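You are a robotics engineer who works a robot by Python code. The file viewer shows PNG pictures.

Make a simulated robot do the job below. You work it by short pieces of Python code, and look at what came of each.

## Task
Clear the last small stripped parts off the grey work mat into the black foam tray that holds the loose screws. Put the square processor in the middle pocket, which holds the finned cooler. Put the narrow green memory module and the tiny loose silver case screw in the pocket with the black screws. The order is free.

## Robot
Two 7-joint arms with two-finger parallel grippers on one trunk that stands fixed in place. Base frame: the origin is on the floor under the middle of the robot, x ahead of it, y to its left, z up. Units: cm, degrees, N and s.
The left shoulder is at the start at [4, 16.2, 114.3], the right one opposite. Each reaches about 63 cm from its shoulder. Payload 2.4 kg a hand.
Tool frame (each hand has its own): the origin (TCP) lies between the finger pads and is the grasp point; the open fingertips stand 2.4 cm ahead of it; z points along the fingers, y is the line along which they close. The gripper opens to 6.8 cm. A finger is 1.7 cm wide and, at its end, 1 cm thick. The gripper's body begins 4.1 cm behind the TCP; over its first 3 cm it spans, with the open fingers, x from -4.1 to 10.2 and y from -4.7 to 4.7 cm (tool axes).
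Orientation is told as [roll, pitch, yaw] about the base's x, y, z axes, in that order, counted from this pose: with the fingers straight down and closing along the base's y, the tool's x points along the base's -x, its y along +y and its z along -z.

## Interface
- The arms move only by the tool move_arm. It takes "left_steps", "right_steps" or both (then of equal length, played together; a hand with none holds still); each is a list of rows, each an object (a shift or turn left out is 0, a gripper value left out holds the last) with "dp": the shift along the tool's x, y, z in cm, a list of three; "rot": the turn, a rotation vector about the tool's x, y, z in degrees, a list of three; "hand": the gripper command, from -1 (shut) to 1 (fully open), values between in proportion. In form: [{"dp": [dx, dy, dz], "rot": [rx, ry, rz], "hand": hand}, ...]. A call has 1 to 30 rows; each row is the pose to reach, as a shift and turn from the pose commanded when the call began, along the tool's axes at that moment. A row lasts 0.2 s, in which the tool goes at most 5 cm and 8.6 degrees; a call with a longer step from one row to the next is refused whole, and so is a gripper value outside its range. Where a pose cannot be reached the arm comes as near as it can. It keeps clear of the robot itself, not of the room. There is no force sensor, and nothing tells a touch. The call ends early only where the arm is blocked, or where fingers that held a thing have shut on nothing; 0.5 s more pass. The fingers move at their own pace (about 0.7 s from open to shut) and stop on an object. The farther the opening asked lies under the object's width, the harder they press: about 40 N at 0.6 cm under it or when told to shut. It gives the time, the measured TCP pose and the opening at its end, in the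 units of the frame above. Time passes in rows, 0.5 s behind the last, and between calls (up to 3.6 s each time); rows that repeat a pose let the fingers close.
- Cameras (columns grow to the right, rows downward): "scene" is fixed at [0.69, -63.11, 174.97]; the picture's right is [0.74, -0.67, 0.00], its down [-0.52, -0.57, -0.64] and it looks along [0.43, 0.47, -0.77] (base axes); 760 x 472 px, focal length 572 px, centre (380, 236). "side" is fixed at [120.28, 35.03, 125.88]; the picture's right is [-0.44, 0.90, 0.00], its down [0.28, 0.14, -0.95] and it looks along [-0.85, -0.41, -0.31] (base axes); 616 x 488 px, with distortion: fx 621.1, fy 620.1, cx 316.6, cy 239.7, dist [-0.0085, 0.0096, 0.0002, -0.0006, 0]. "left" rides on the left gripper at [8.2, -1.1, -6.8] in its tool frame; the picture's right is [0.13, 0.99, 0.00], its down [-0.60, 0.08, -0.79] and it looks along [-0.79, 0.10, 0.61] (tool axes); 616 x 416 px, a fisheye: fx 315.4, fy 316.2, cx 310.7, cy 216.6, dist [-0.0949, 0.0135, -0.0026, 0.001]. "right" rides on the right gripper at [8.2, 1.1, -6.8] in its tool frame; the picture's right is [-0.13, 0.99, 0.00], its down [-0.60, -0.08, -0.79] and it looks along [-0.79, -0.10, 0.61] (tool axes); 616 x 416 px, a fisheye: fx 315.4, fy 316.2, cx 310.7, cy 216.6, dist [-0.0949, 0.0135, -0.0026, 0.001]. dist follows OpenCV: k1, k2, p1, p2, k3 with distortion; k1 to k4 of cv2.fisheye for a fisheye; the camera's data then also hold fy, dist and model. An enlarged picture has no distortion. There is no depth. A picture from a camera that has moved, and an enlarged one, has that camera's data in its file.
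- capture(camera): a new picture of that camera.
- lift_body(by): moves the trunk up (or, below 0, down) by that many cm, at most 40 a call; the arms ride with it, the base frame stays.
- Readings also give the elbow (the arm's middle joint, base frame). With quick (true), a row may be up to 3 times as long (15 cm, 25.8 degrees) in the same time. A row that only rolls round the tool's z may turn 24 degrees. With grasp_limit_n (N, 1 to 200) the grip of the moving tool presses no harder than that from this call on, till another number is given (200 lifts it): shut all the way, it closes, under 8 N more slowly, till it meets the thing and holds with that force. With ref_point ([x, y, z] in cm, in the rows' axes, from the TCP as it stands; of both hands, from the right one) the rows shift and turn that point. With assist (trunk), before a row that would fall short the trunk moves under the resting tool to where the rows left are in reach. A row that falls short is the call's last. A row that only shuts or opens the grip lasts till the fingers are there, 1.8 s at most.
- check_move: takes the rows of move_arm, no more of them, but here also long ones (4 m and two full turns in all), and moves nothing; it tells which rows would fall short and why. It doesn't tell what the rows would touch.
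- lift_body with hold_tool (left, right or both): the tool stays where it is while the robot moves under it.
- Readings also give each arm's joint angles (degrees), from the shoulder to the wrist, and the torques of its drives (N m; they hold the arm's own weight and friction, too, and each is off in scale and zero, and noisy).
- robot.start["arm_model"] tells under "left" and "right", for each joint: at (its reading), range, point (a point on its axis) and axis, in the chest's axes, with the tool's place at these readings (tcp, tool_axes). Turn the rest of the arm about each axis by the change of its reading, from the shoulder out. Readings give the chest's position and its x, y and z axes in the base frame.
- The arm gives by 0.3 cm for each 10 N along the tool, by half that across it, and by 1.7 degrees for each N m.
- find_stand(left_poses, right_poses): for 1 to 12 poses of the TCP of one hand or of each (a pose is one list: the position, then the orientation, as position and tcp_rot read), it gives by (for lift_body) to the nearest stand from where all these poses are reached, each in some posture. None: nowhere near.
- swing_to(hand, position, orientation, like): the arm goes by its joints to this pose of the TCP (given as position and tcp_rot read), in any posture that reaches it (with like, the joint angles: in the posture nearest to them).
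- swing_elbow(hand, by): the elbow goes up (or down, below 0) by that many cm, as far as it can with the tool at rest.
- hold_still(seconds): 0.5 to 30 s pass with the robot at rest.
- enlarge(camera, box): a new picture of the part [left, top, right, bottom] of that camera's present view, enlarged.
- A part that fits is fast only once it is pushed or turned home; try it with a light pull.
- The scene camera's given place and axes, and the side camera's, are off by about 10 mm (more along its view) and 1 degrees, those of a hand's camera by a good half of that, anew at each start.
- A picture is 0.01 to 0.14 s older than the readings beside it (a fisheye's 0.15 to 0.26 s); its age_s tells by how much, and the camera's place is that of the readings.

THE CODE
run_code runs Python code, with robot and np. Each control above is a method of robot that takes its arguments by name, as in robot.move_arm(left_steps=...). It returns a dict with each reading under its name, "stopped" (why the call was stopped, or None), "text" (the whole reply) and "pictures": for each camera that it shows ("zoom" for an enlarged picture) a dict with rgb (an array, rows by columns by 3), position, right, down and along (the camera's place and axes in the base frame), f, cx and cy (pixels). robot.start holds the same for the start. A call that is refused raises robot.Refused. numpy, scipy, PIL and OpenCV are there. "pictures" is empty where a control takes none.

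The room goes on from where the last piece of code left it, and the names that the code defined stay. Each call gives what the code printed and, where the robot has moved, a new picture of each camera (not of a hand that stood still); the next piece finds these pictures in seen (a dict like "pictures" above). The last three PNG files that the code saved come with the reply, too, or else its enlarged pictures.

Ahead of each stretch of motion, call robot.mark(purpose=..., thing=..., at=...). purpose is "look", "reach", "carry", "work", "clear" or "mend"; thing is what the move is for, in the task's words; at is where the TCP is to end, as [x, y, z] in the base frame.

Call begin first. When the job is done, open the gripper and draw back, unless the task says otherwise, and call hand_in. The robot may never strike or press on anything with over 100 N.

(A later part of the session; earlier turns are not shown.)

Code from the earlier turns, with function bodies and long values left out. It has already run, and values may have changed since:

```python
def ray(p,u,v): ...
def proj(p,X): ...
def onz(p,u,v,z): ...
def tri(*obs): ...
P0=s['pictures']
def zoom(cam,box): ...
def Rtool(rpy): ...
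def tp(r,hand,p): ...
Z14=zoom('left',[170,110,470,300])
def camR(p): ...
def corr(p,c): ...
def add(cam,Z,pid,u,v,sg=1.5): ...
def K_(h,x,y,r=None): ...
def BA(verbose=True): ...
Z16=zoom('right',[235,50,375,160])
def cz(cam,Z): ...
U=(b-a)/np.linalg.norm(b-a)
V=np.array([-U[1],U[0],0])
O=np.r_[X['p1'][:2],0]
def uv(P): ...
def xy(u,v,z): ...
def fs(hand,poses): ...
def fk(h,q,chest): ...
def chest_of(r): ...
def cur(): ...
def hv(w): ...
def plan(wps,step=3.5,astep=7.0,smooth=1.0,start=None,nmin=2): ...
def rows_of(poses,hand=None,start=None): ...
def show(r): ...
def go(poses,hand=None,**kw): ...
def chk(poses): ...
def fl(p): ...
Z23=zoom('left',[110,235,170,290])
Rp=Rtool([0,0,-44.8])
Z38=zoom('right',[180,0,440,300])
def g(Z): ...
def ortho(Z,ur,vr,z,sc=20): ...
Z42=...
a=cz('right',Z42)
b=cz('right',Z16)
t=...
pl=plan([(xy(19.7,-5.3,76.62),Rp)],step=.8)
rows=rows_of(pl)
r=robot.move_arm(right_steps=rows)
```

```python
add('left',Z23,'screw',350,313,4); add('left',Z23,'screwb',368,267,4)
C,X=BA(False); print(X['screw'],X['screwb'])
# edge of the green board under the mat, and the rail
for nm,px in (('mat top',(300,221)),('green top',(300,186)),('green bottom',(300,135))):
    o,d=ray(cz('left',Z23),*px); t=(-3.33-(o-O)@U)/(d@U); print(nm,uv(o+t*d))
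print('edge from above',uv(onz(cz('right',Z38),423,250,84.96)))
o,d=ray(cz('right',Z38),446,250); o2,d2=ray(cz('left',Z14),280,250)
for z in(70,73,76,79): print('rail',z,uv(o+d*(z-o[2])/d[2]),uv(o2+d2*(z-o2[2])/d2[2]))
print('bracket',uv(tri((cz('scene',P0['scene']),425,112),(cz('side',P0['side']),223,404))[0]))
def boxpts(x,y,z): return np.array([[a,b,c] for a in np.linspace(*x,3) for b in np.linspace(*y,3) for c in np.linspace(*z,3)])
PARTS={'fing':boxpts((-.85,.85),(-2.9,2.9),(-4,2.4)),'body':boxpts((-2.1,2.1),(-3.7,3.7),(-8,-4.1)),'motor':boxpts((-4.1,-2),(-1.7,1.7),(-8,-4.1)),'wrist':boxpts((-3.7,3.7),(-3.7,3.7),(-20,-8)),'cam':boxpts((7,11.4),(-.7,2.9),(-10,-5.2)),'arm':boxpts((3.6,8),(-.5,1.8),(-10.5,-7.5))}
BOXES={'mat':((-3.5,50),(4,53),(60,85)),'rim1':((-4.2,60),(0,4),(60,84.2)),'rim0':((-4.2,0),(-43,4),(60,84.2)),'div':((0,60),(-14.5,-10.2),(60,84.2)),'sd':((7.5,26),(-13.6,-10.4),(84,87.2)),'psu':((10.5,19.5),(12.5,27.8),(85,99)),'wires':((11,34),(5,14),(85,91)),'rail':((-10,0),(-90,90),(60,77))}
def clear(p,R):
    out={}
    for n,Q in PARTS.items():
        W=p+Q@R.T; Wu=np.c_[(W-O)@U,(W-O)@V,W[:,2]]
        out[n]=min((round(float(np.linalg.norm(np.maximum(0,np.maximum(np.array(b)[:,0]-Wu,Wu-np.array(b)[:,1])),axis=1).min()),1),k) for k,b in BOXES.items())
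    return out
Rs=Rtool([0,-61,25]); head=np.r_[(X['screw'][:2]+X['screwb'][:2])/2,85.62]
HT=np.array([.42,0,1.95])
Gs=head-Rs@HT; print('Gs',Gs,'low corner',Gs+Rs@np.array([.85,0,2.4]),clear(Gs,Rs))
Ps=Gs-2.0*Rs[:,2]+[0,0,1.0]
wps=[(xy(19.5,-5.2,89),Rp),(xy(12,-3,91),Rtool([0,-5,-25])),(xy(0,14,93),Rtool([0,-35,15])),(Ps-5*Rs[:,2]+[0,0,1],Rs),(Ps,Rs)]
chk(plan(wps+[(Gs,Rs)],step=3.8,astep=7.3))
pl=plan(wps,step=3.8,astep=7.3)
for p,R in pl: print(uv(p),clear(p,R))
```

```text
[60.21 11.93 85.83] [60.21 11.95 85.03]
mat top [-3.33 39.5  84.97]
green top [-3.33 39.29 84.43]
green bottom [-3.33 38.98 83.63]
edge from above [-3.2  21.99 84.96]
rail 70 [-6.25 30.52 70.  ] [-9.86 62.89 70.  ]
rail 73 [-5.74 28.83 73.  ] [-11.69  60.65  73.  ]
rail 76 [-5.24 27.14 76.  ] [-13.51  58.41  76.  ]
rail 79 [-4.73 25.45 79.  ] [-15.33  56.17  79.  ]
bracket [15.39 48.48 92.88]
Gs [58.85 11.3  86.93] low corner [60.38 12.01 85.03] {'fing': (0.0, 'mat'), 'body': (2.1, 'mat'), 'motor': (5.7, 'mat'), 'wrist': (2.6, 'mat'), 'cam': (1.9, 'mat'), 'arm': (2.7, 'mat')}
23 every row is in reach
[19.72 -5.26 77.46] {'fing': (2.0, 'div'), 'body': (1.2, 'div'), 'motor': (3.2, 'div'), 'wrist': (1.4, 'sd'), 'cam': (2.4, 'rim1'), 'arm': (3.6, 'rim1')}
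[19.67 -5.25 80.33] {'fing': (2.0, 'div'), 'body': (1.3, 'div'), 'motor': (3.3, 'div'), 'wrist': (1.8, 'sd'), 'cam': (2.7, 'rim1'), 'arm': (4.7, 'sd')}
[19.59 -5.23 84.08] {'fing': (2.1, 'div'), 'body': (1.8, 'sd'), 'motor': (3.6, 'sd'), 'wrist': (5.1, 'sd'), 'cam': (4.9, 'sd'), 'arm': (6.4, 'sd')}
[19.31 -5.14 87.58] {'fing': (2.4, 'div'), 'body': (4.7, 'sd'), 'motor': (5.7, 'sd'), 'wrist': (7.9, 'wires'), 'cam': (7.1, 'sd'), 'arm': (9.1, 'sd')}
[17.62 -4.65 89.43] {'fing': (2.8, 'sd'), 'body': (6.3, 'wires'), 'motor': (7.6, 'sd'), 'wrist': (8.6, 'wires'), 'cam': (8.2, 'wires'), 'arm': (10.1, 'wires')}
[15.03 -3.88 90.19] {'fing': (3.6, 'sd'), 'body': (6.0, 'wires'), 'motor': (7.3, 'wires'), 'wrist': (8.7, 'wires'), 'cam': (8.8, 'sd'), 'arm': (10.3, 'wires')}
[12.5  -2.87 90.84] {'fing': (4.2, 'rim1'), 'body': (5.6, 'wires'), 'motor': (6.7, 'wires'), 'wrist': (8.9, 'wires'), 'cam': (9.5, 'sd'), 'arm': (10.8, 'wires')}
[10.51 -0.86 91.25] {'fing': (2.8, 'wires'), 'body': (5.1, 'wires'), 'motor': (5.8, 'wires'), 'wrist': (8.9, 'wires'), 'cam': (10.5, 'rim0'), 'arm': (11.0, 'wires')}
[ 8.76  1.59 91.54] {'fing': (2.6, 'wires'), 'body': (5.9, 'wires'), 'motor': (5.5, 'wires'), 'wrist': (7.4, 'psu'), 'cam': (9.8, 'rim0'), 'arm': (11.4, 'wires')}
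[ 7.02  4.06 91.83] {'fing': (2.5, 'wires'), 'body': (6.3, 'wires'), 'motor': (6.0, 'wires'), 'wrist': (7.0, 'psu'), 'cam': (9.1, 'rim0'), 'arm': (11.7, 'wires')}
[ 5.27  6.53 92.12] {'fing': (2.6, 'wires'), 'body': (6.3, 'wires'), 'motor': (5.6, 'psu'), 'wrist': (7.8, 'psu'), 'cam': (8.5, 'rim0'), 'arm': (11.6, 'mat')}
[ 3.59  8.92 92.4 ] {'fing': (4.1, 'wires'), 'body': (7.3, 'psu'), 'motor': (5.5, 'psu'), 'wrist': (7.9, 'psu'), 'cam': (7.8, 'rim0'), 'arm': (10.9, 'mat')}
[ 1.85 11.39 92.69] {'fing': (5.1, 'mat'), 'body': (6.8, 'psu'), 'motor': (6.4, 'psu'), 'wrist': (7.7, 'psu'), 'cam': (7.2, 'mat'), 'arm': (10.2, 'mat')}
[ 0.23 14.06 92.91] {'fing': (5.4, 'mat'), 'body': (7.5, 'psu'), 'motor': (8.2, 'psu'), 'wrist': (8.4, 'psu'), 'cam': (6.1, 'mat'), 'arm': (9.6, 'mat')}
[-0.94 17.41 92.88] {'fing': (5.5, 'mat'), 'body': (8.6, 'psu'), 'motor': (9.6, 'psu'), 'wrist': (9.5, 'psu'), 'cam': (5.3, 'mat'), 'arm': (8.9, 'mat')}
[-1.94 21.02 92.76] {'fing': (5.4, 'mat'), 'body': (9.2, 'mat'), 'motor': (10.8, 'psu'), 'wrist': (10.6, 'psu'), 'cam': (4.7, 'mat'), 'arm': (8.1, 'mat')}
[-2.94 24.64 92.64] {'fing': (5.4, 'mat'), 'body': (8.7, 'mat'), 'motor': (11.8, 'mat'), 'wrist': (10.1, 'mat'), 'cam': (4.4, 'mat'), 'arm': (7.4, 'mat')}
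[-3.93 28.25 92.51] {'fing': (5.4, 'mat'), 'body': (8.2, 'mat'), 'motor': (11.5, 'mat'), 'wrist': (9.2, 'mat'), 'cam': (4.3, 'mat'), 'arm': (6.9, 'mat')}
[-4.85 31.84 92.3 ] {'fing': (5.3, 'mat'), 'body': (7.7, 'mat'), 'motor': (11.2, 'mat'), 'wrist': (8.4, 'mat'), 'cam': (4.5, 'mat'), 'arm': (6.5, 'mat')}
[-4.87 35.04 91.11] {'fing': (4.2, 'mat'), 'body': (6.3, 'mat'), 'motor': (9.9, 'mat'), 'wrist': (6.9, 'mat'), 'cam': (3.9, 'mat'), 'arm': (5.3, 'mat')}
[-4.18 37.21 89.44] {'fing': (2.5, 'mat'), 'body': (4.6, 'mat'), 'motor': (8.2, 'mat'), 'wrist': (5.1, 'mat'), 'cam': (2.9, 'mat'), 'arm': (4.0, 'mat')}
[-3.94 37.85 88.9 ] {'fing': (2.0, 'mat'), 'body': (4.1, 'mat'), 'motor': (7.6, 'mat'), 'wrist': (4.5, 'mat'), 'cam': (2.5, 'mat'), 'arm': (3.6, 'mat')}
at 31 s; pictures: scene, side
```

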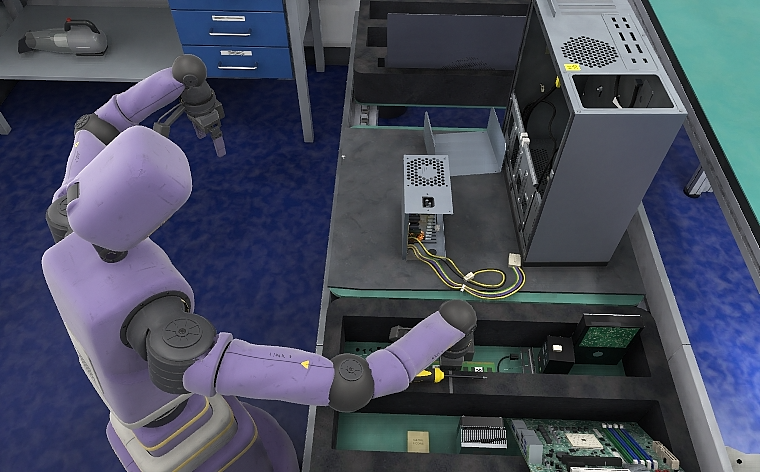

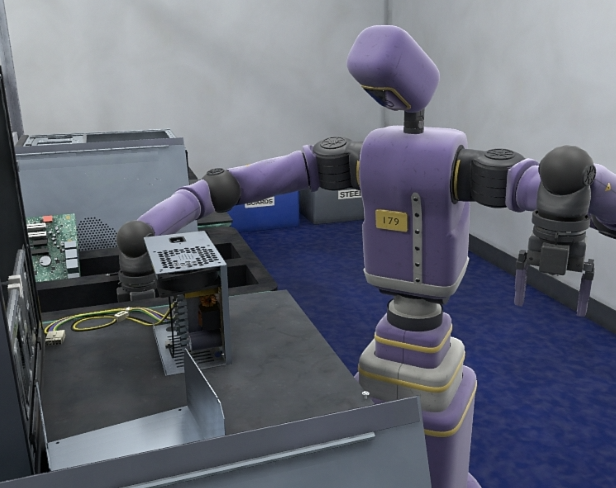

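```python
Rs=Rtool([0,-61,23]); Gs=head-Rs@HT+[0,0,.05]; Ps=Gs-1.8*Rs[:,2]+[0,0,1.0]
robot.mark(purpose='clear',thing='narrow green memory module',at=fl(xy(19.0,-5.2,88)))
r=go(plan([(xy(19.0,-5.2,88),Rp)],step=3.8))
Z44=zoom('right',[200,0,400,220])
robot.mark(purpose='reach',thing='tiny loose silver case screw',at=fl(Gs))
wps=[(xy(12,-3,91),Rtool([0,-5,-25])),(xy(0,14,93),Rtool([0,-35,15])),(Ps-5*Rs[:,2]+[0,0,1],Rs),(Ps,Rs)]
t=robot.check_move(right_steps=rows_of(plan(wps+[(Gs,Rs)],step=3.6,astep=7.0)))['text'];print(t)
if 'every row' in t:
    r=go(plan(wps,step=3.6,astep=7.0),hand=hv(2.2))
    Z45=zoom('right',[240,70,370,200]); Z46=zoom('side',[325,345,410,415])
    print(proj(cz('right',Z45),X['screw']),proj(cz('right',Z45),X['screwb']))
```

```text
{'stopped': None, 'time': 32.1, 'right_position': [43.16, -35.88, 88.18], 'right_tcp_rot': [-0.2, -0.4, -45.0], 'right_gripper_width': 3.73, 'right_joint angles': [98.2, 58.7, -77.3, 64.9, 83.9, -99.9, 50.5], 'right_joint torques': [8.2, 0.46, 3.14, 0.44, 0.09, -0.02, 0.0], 'right_elbow': [20.88, -35.28, 101.32], 'chest position': [4.63, -0.02, 101.41]} uv [18.78 -5.04 88.18]
right [200, 0, 400, 220] 2.04 times; it has an f, cx and cy of its own (616, 616, 3)
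every row is in reach
{'stopped': None, 'time': 37.3, 'right_position': [57.34, 10.59, 88.93], 'right_tcp_rot': [-0.2, -61.1, 23.3], 'right_gripper_width': 2.24, 'right_joint angles': [90.1, -1.7, -83.9, 57.3, 32.3, -44.3, 55.5], 'right_joint torques': [10.26, -0.66, 3.22, 0.55, -0.27, 0.39, 0.0], 'right_elbow': [29.32, -12.73, 97.47], 'chest position': [4.66, 0.36, 101.45]} uv [-3.9  37.93 88.93]
right [240, 70, 370, 200] 4.13 times; it has an f, cx and cy of its own (616, 616, 3)
side [325, 345, 410, 415] 6.94 times; it has an f, cx and cy of its own (488, 616, 3)
[287.64 216.73] [278.89 121.11]
at 37 s; pictures: scene, right, side, 171_zoom.png, 174_zoom.png, 175_zoom.png
```

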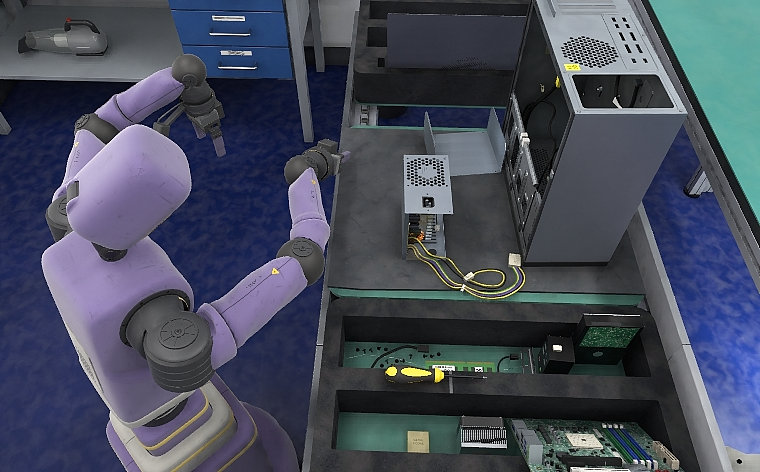

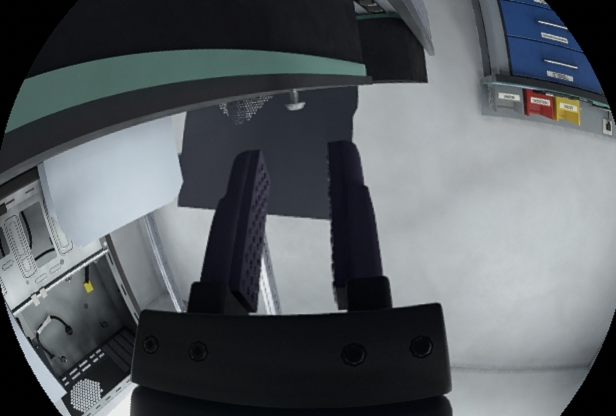

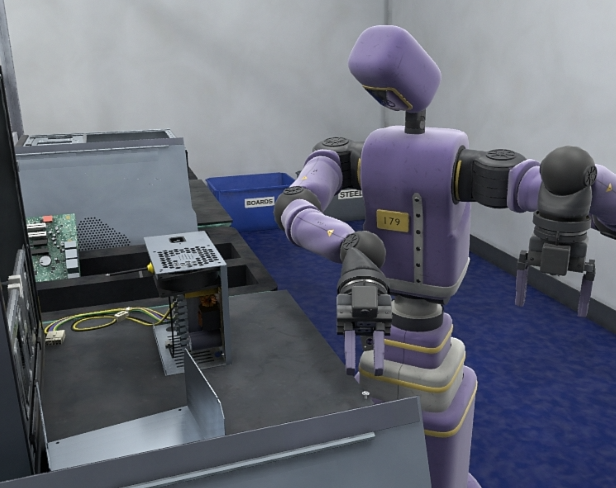

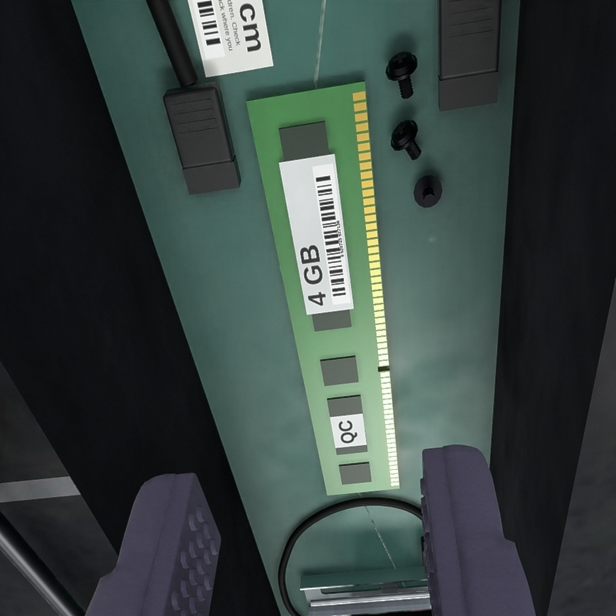

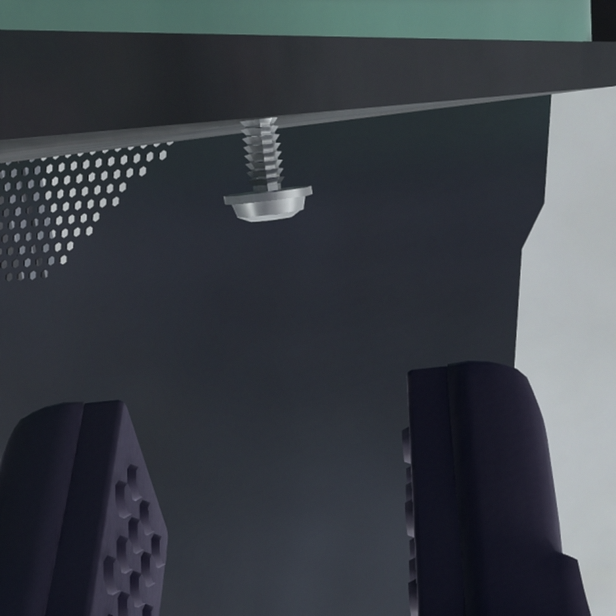

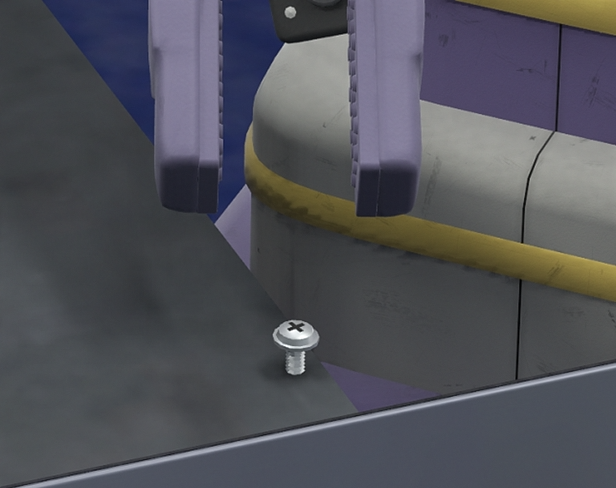

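```python
Z47=zoom('scene',[315,135,375,175])
a,b=cz('right',Z45),cz('side',Z46)
T={k:tri((a,*p),(b,*q)) for k,p,q in[('lo-',(122,401),(217,212)),('lo+',(409,370),(357,216)),('up-',(168,533),(218,167)),('flange',(268,194),(296,339)),('top',(271,221),(296,326)),('base',(259,118),(295,371))]}
p0,Rn=cur()
for k,v in T.items(): print(k,v,'tool',Rn.T@(v[0]-p0))
mid=(T['lo-'][0]+T['lo+'][0])/2
print('flange-mid',T['flange'][0]-mid,'planned',Gs-p0)
```

```text
scene [315, 135, 375, 175] 11.80 times; it has an f, cx and cy of its own (472, 760, 3)
lo- (array([59.2 , 10.01, 87.03]), [0.03, 0.03]) tool [ 0.95 -1.26  2.22]
lo+ (array([58.35, 12.28, 87.04]), [0.03, 0.03]) tool [0.88 1.16 2.31]
up- (array([60.05, 10.37, 88.46]), [0.04, 0.04]) tool [-0.75 -1.27  2.33]
flange (array([60.28, 11.88, 85.61]), [0.09, 0.09]) tool [1.35 0.04 4.42]
top (array([60.24, 11.86, 85.84]), [0.09, 0.09]) tool [1.18 0.03 4.26]
base (array([60.28, 11.88, 84.98]), [0.09, 0.09]) tool [1.91 0.04 4.72]
flange-mid [ 1.5   0.74 -1.42] planned [ 1.49  0.76 -1.95]
at 37 s; pictures: 177_zoom.png
```

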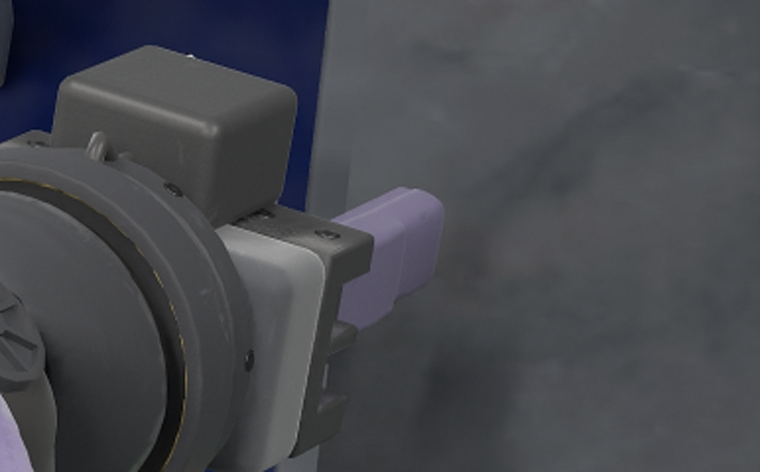

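```python
Gs=p0+np.array([1.66,.79,-1.93])
r=go(plan([(Gs,Rn)],step=1.0))
Z48=zoom('right',[250,115,355,205]); Z49=zoom('side',[335,365,397,415]); Z50=zoom('scene',[320,140,370,172])
```

```text
{'stopped': None, 'time': 39.3, 'right_position': [58.92, 11.39, 86.96], 'right_tcp_rot': [-0.2, -61.1, 23.3], 'right_gripper_width': 2.24, 'right_joint angles': [88.5, -9.6, -84.1, 40.1, 35.0, -35.6, 49.6], 'right_joint torques': [10.11, -0.75, 2.24, 0.66, -0.15, 0.37, -0.01], 'right_elbow': [29.01, -10.06, 97.16], 'chest position': [4.65, 0.37, 101.45]} uv [-3.35 39.61 86.96]
right [250, 115, 355, 205] 5.53 times; it has an f, cx and cy of its own (616, 616, 3)
side [335, 365, 397, 415] 9.72 times; it has an f, cx and cy of its own (488, 616, 3)
scene [320, 140, 370, 172] 14.75 times; it has an f, cx and cy of its own (472, 760, 3)
at 39 s; pictures: scene, right, side, 179_zoom.png, 180_zoom.png, 181_zoom.png
```

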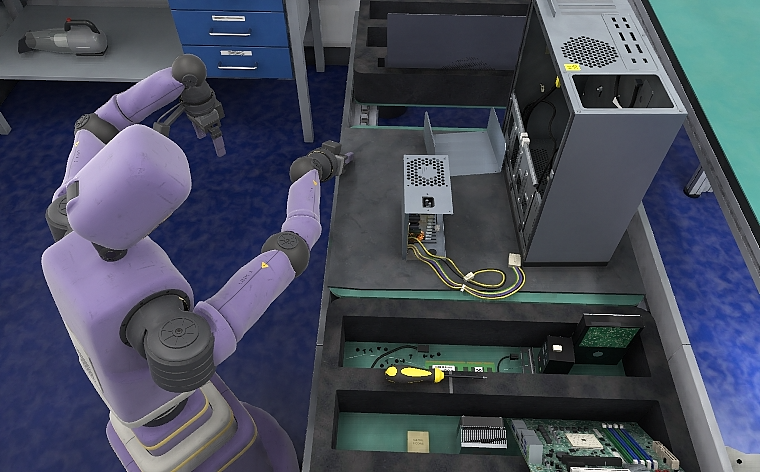

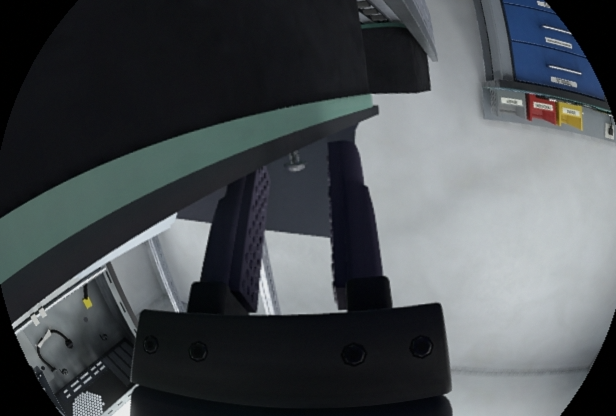

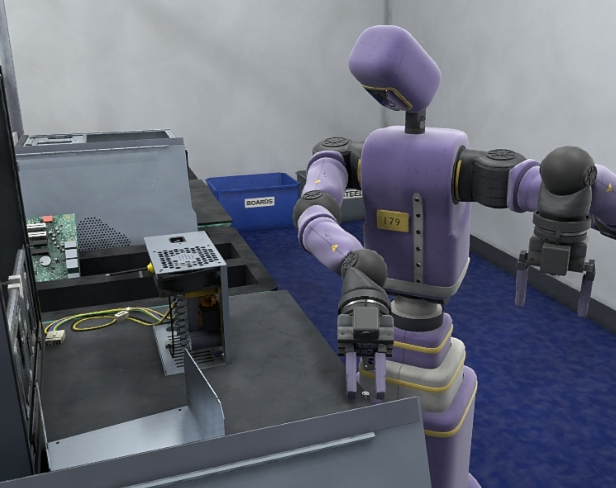

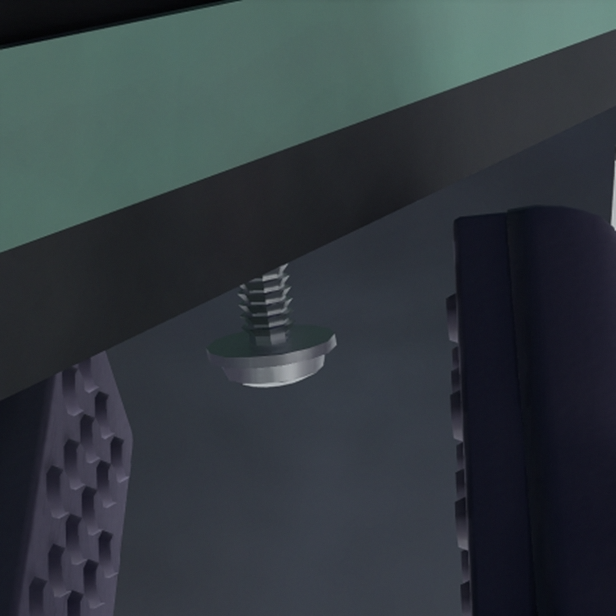

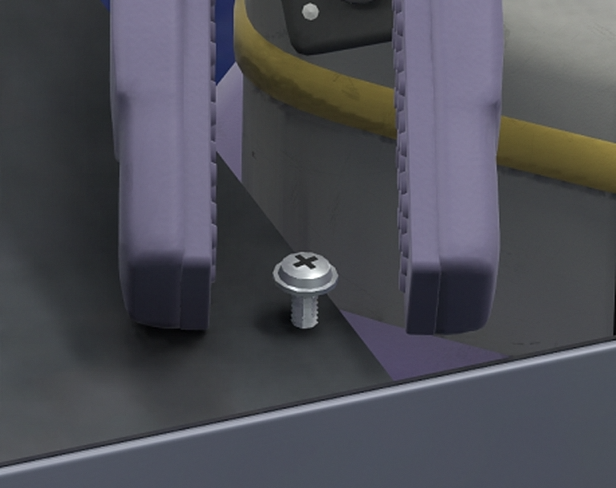

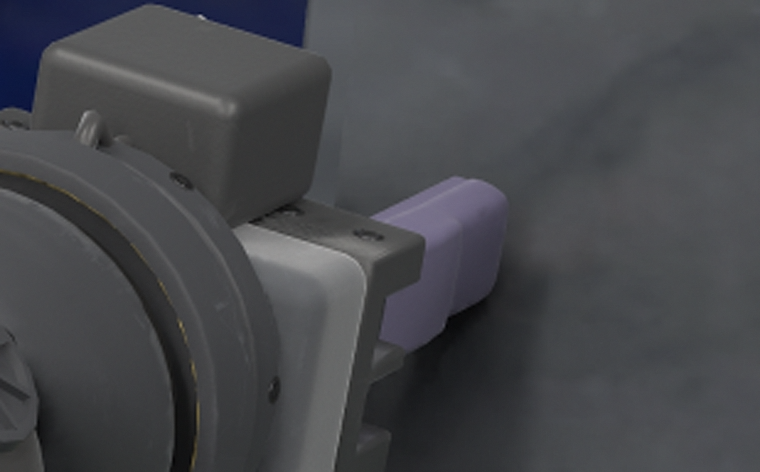

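```python
a,b=cz('right',Z48),cz('side',Z49)
T={k:tri((a,*p),(b,*q)) for k,p,q in[('lo+',(455,219),(407,333)),('up-',(133,436),(210,268)),('flange',(272,347),(305.5,277))]}
p0,Rn=cur()
for k,v in T.items(): print(k,v,'tool',Rn.T@(v[0]-p0))
e=Rn.T@(T['flange'][0]-T['lo+'][0]); print(e)
if e[0]<-.25 and e[2]<-.25:
    r=robot.move_arm(right_steps=[{'hand':-1}],grasp_limit_n=7); show(r)
    Z51=zoom('right',[250,115,355,205]); Z52=zoom('side',[335,365,397,415])
```

```text
lo+ (array([59.95, 13.09, 84.98]), [0.09, 0.09]) tool [0.95 1.16 2.37]
up- (array([61.52, 11.16, 86.32]), [0.07, 0.07]) tool [-0.55 -1.23  2.32]
flange (array([60.15, 11.86, 85.57]), [0.06, 0.06]) tool [ 0.58 -0.05  1.82]
[-0.37 -1.21 -0.55]
{'stopped': None, 'time': 40.6, 'right_position': [58.93, 11.39, 86.97], 'right_tcp_rot': [-0.2, -60.8, 23.5], 'right_gripper_width': 0.69, 'right_joint angles': [88.6, -9.8, -84.0, 39.7, 35.6, -35.6, 48.9], 'right_joint torques': [10.55, -0.19, 2.19, 0.46, -0.17, 0.21, -0.02], 'right_elbow': [28.94, -9.68, 97.12], 'chest position': [4.63, 0.39, 101.45]} uv [-3.34 39.62 86.97]
right [250, 115, 355, 205] 5.53 times; it has an f, cx and cy of its own (616, 616, 3)
side [335, 365, 397, 415] 9.72 times; it has an f, cx and cy of its own (488, 616, 3)
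at 41 s; pictures: scene, right, side, 184_zoom.png, 185_zoom.png
```

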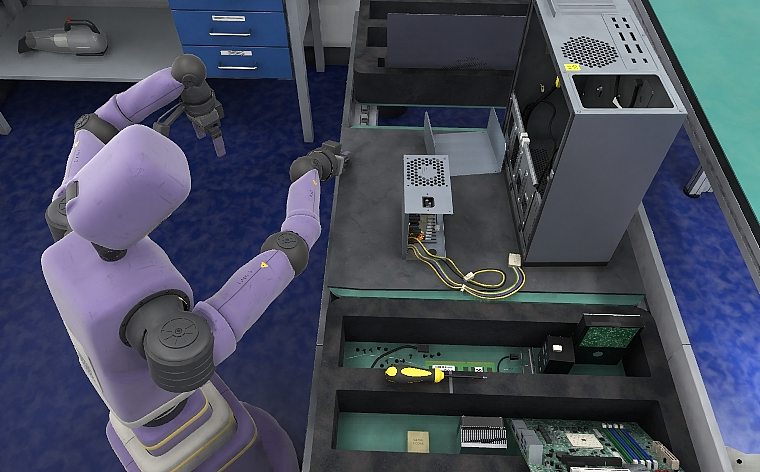

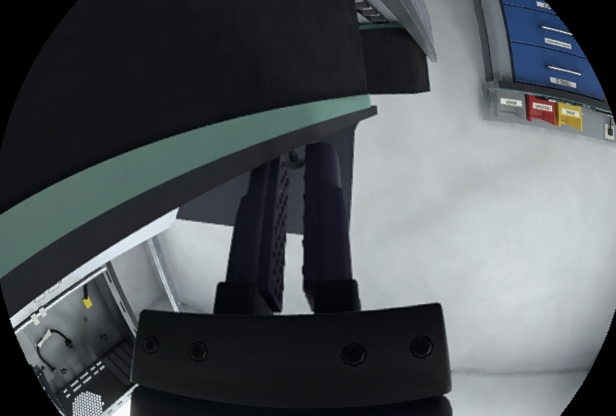

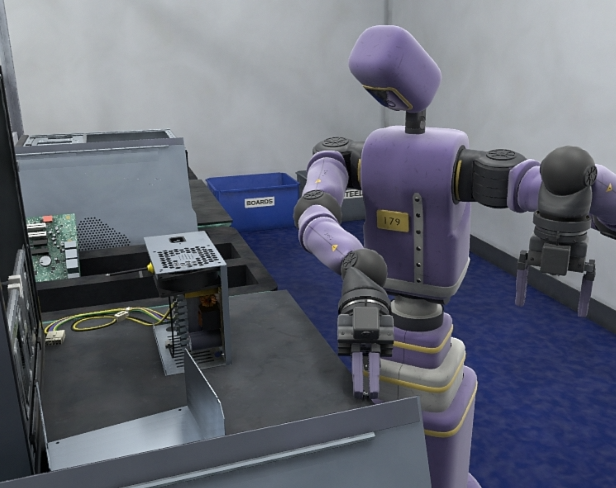

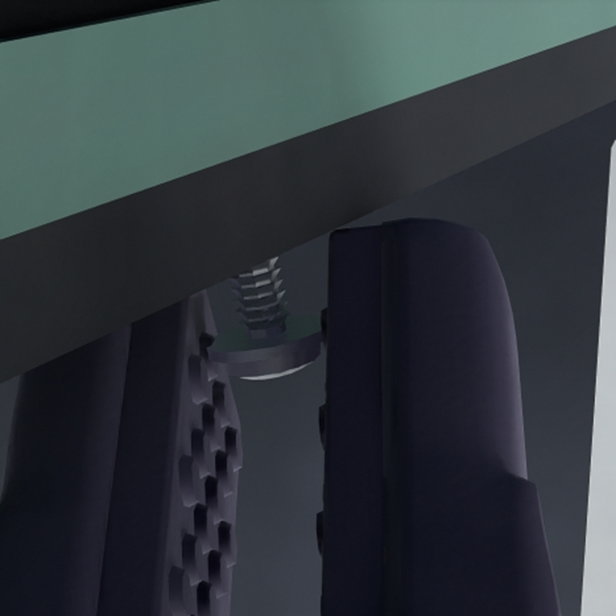

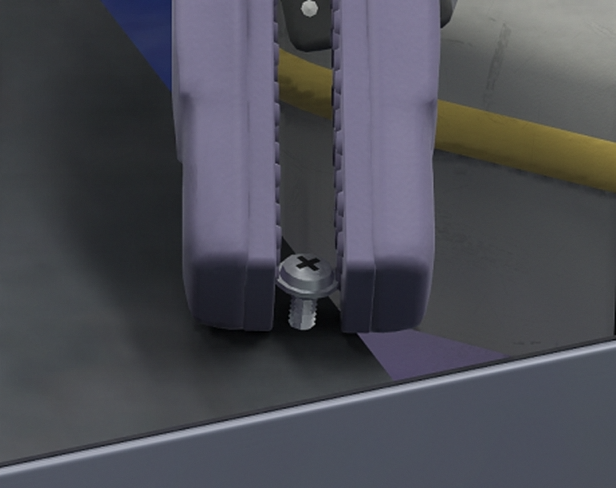

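```python
p0,Rn=cur()
wps=[(p0+[0,0,3.0],Rn),(xy(-1,31,93),Rtool([0,-48,21])),(xy(1.5,13,92),Rtool([0,-25,10])),(xy(10,-3,89.8),Rtool([0,-3,-32])),(xy(13.9,-5.4,88.5),Rp),(xy(13.9,-5.4,78.2),Rp)]
pl=plan(wps,step=3.0,astep=6.5)
cl=[min(clear(p,R).values()) for p,R in pl]; print(cl)
t=robot.check_move(right_steps=rows_of(pl))['text'];print(len(pl),t)
if 'every row' in t and min(c[0] for c in cl[2:])>=1.0:
    robot.mark(purpose='carry',thing='tiny loose silver case screw',at=fl(xy(13.9,-5.4,76.75)))
    r=go(pl)
    Z53=zoom('right',[190,20,410,220])
```

```text
[(0.8, 'mat'), (2.3, 'mat'), (2.3, 'mat'), (2.3, 'mat'), (3.1, 'mat'), (3.9, 'mat'), (4.5, 'mat'), (5.1, 'mat'), (4.9, 'mat'), (4.7, 'mat'), (4.5, 'mat'), (4.2, 'mat'), (3.8, 'mat'), (3.3, 'wires'), (3.1, 'wires'), (3.1, 'mat'), (3.0, 'mat'), (3.3, 'rim1'), (3.0, 'rim1'), (2.7, 'sd'), (2.0, 'div'), (1.7, 'sd'), (1.3, 'sd'), (1.1, 'div'), (1.1, 'div')]
25 every row is in reach
{'stopped': None, 'time': 46.8, 'right_position': [39.42, -32.56, 77.93], 'right_tcp_rot': [0.1, 0.2, -44.9], 'right_gripper_width': 0.68, 'right_joint angles': [85.6, 67.3, -86.0, 86.3, 85.3, -80.6, 64.0], 'right_joint torques': [7.41, 1.6, 3.68, 0.36, 0.08, 0.01, 0.04], 'right_elbow': [17.29, -37.38, 98.33], 'chest position': [4.54, 0.1, 101.32]} uv [13.78 -5.32 77.93]
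right [190, 20, 410, 220] 2.14 times; it has an f, cx and cy of its own (616, 616, 3)
at 47 s; pictures: scene, right, side, 189_zoom.png
```

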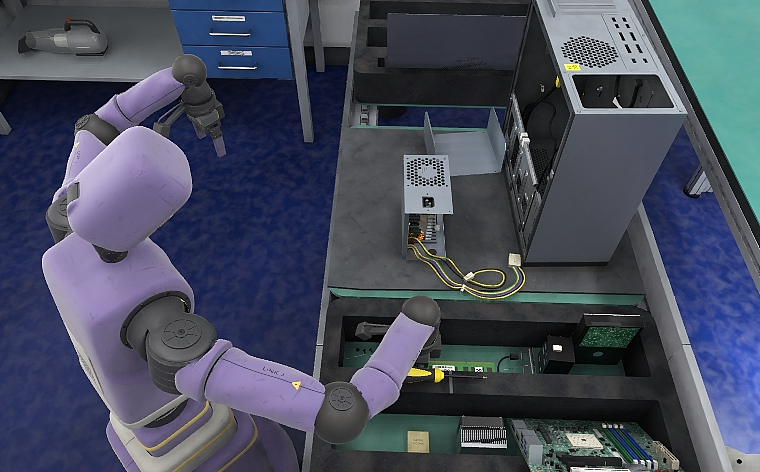

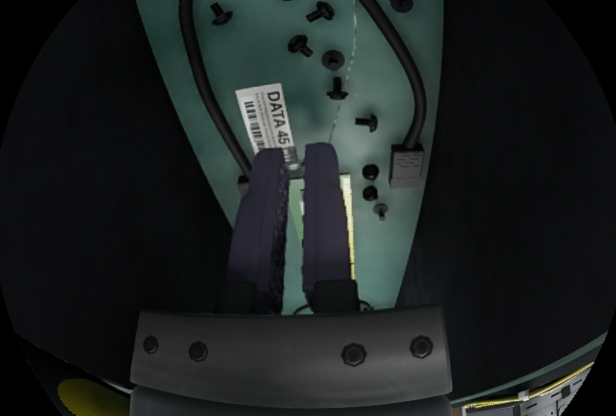

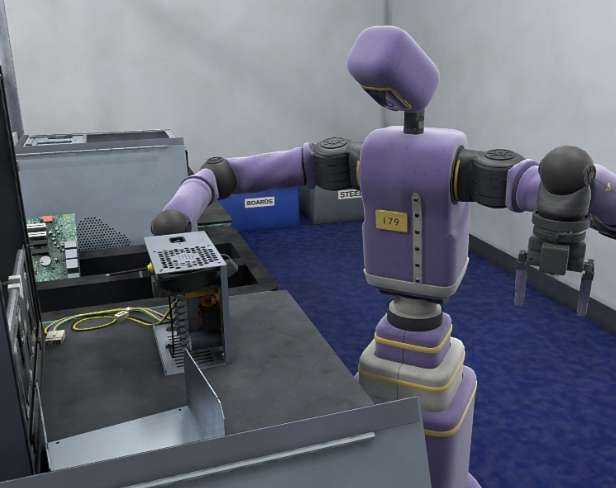

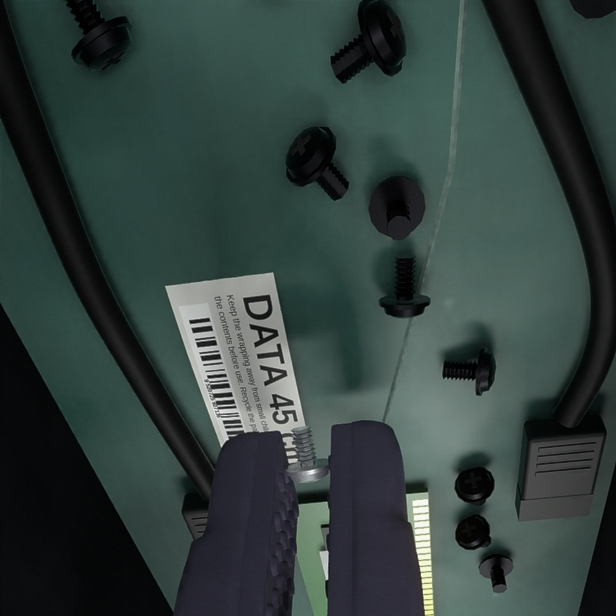

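```python
pl=plan([(xy(13.7,-5.3,76.7),Rp)],step=.8)
rows=rows_of(pl); rows.append(dict(rows[-1],hand=hv(1.5)))
r=robot.move_arm(right_steps=rows); show(r)
Z54=zoom('right',[220,80,380,220])
```

```text
{'stopped': None, 'time': 48.0, 'right_position': [39.32, -32.71, 76.87], 'right_tcp_rot': [0.0, 0.1, -45.0], 'right_gripper_width': 1.47, 'right_joint angles': [83.9, 66.4, -86.4, 84.7, 84.9, -78.6, 63.6], 'right_joint torques': [7.26, 1.52, 3.56, 0.33, 0.06, -0.04, 0.03], 'right_elbow': [17.72, -36.9, 97.94], 'chest position': [4.53, 0.09, 101.32]} uv [13.82 -5.49 76.87]
right [220, 80, 380, 220] 3.41 times; it has an f, cx and cy of its own (616, 616, 3)
at 48 s; pictures: scene, right, side, 192_zoom.png
```

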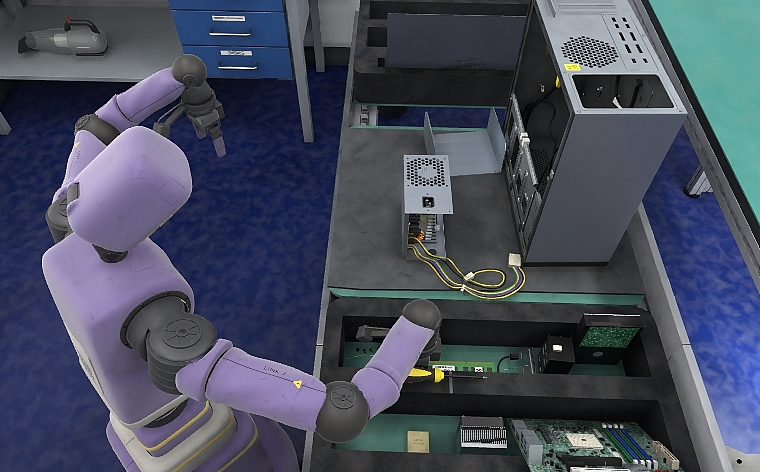

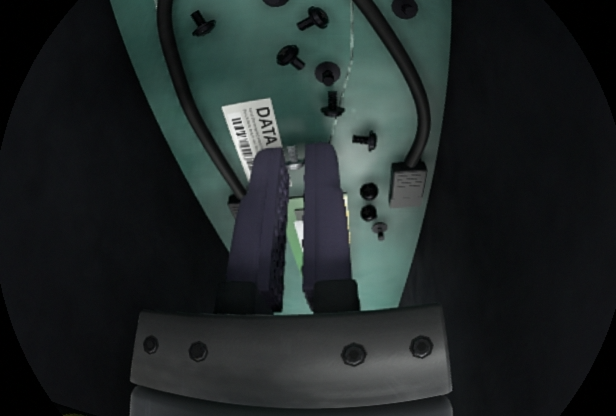

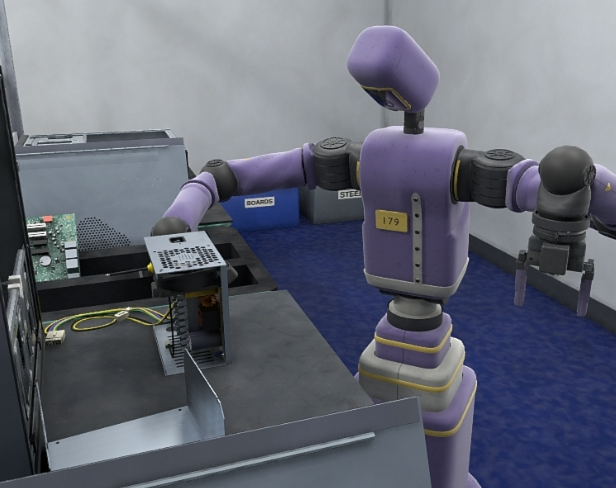

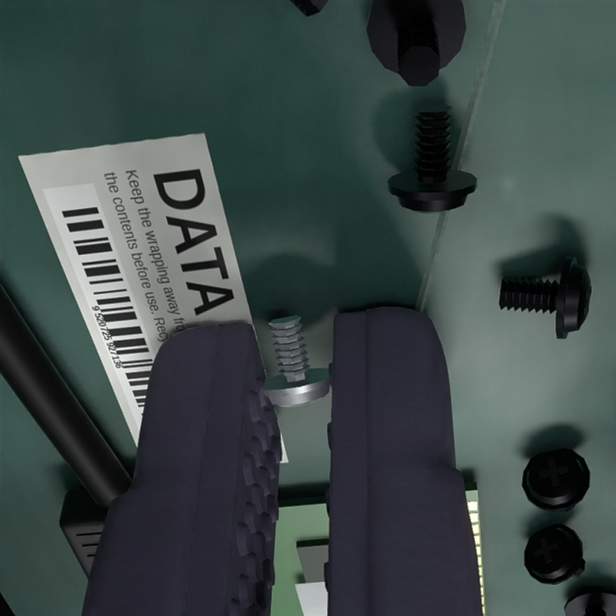

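```python
c=robot.capture(camera='right'); print(c['text'])
Z55=zoom('right',[220,80,380,220]); print(Z55['age_s'])
```

```text
taken
right [220, 80, 380, 220] 3.41 times; it has an f, cx and cy of its own (616, 616, 3)
0.245
at 48 s; pictures: 195_zoom.png
```

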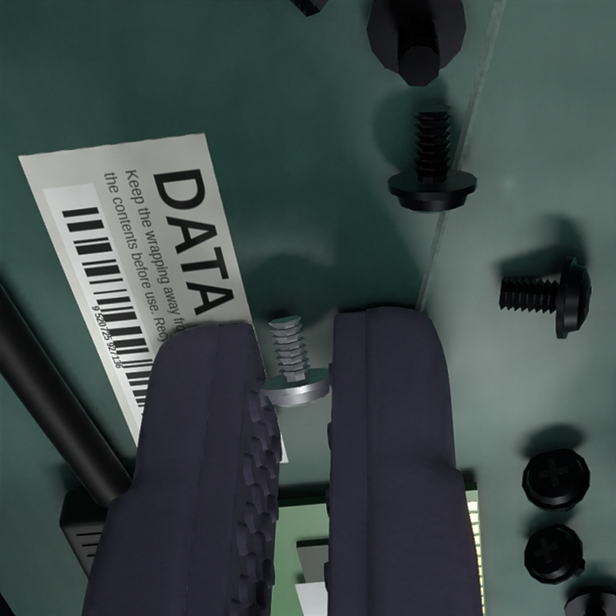

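```python
E=xy(8,-4.5,96)
robot.mark(purpose='clear',thing='tiny loose silver case screw',at=fl(E))
pl=plan([(xy(13.8,-5.2,89.5),Rp),(E,Rp)],step=3.0)
t=robot.check_move(right_steps=rows_of(pl))['text'];print(t)
if 'every row' in t:
    r=go(pl,hand=lambda i,n: 1 if pl[i][0][2]>90 else None)
    Z56=zoom('right',[230,40,380,200]); Z57=zoom('scene',[325,300,525,465])
    now=robot.capture(camera='scene')['pictures']['scene']['rgb']; nows=robot.capture(camera='side')['pictures']['side']['rgb']
```

```text
every row is in reach
{'stopped': None, 'time': 50.4, 'right_position': [35.65, -27.79, 95.72], 'right_tcp_rot': [0.2, 0.0, -44.5], 'right_gripper_width': 6.77, 'right_joint angles': [109.4, 67.9, -75.3, 100.7, 98.5, -112.3, 79.5], 'right_joint torques': [6.05, -0.94, 3.47, -0.46, 0.13, 0.06, -0.03], 'right_elbow': [17.37, -37.56, 103.88], 'chest position': [4.53, 0.11, 101.32]} uv [ 7.75 -4.59 95.72]
right [230, 40, 380, 200] 3.15 times; it has an f, cx and cy of its own (616, 616, 3)
scene [325, 300, 525, 465] 2.86 times; it has an f, cx and cy of its own (472, 760, 3)
at 50 s; pictures: scene, right, side, 198_zoom.png, 199_zoom.png
```

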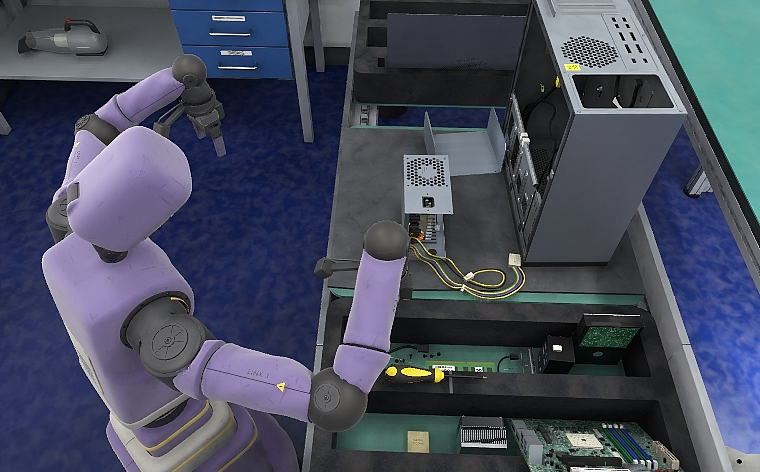

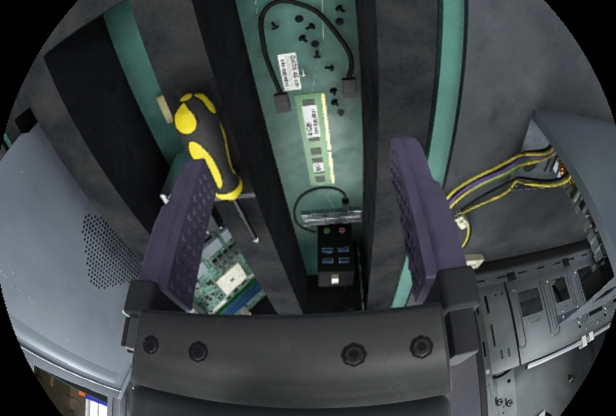

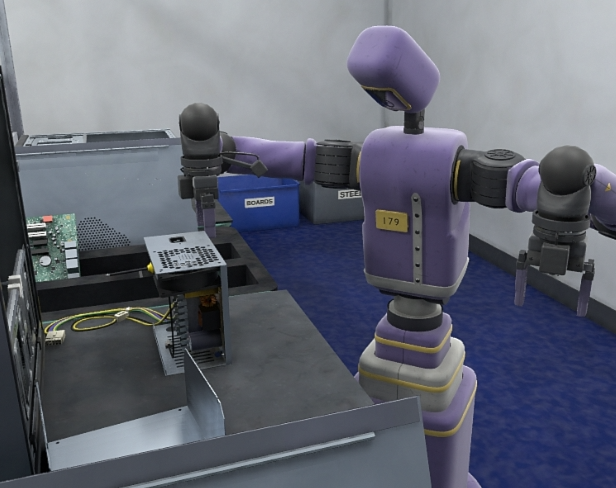

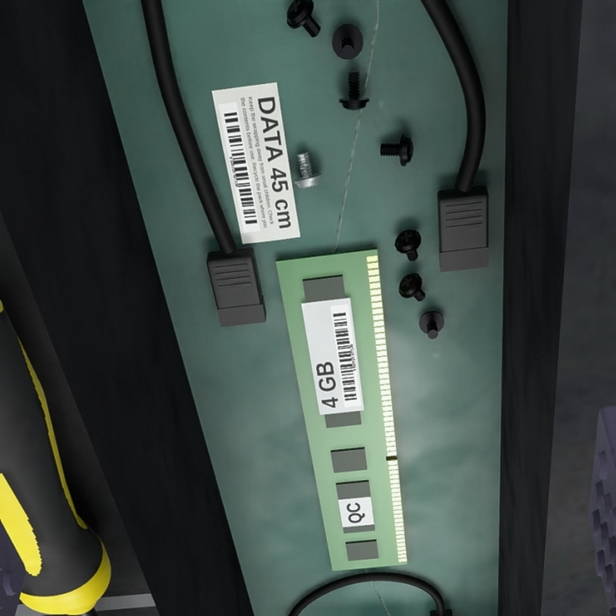

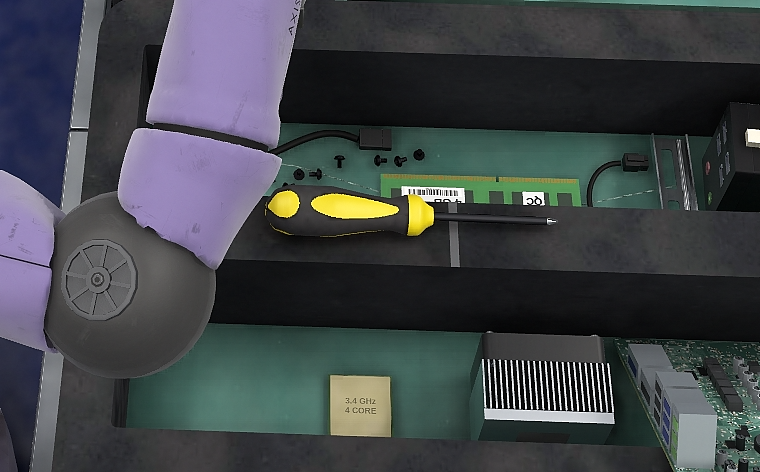

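Request:
hand_in()

```text
Handed in.
```

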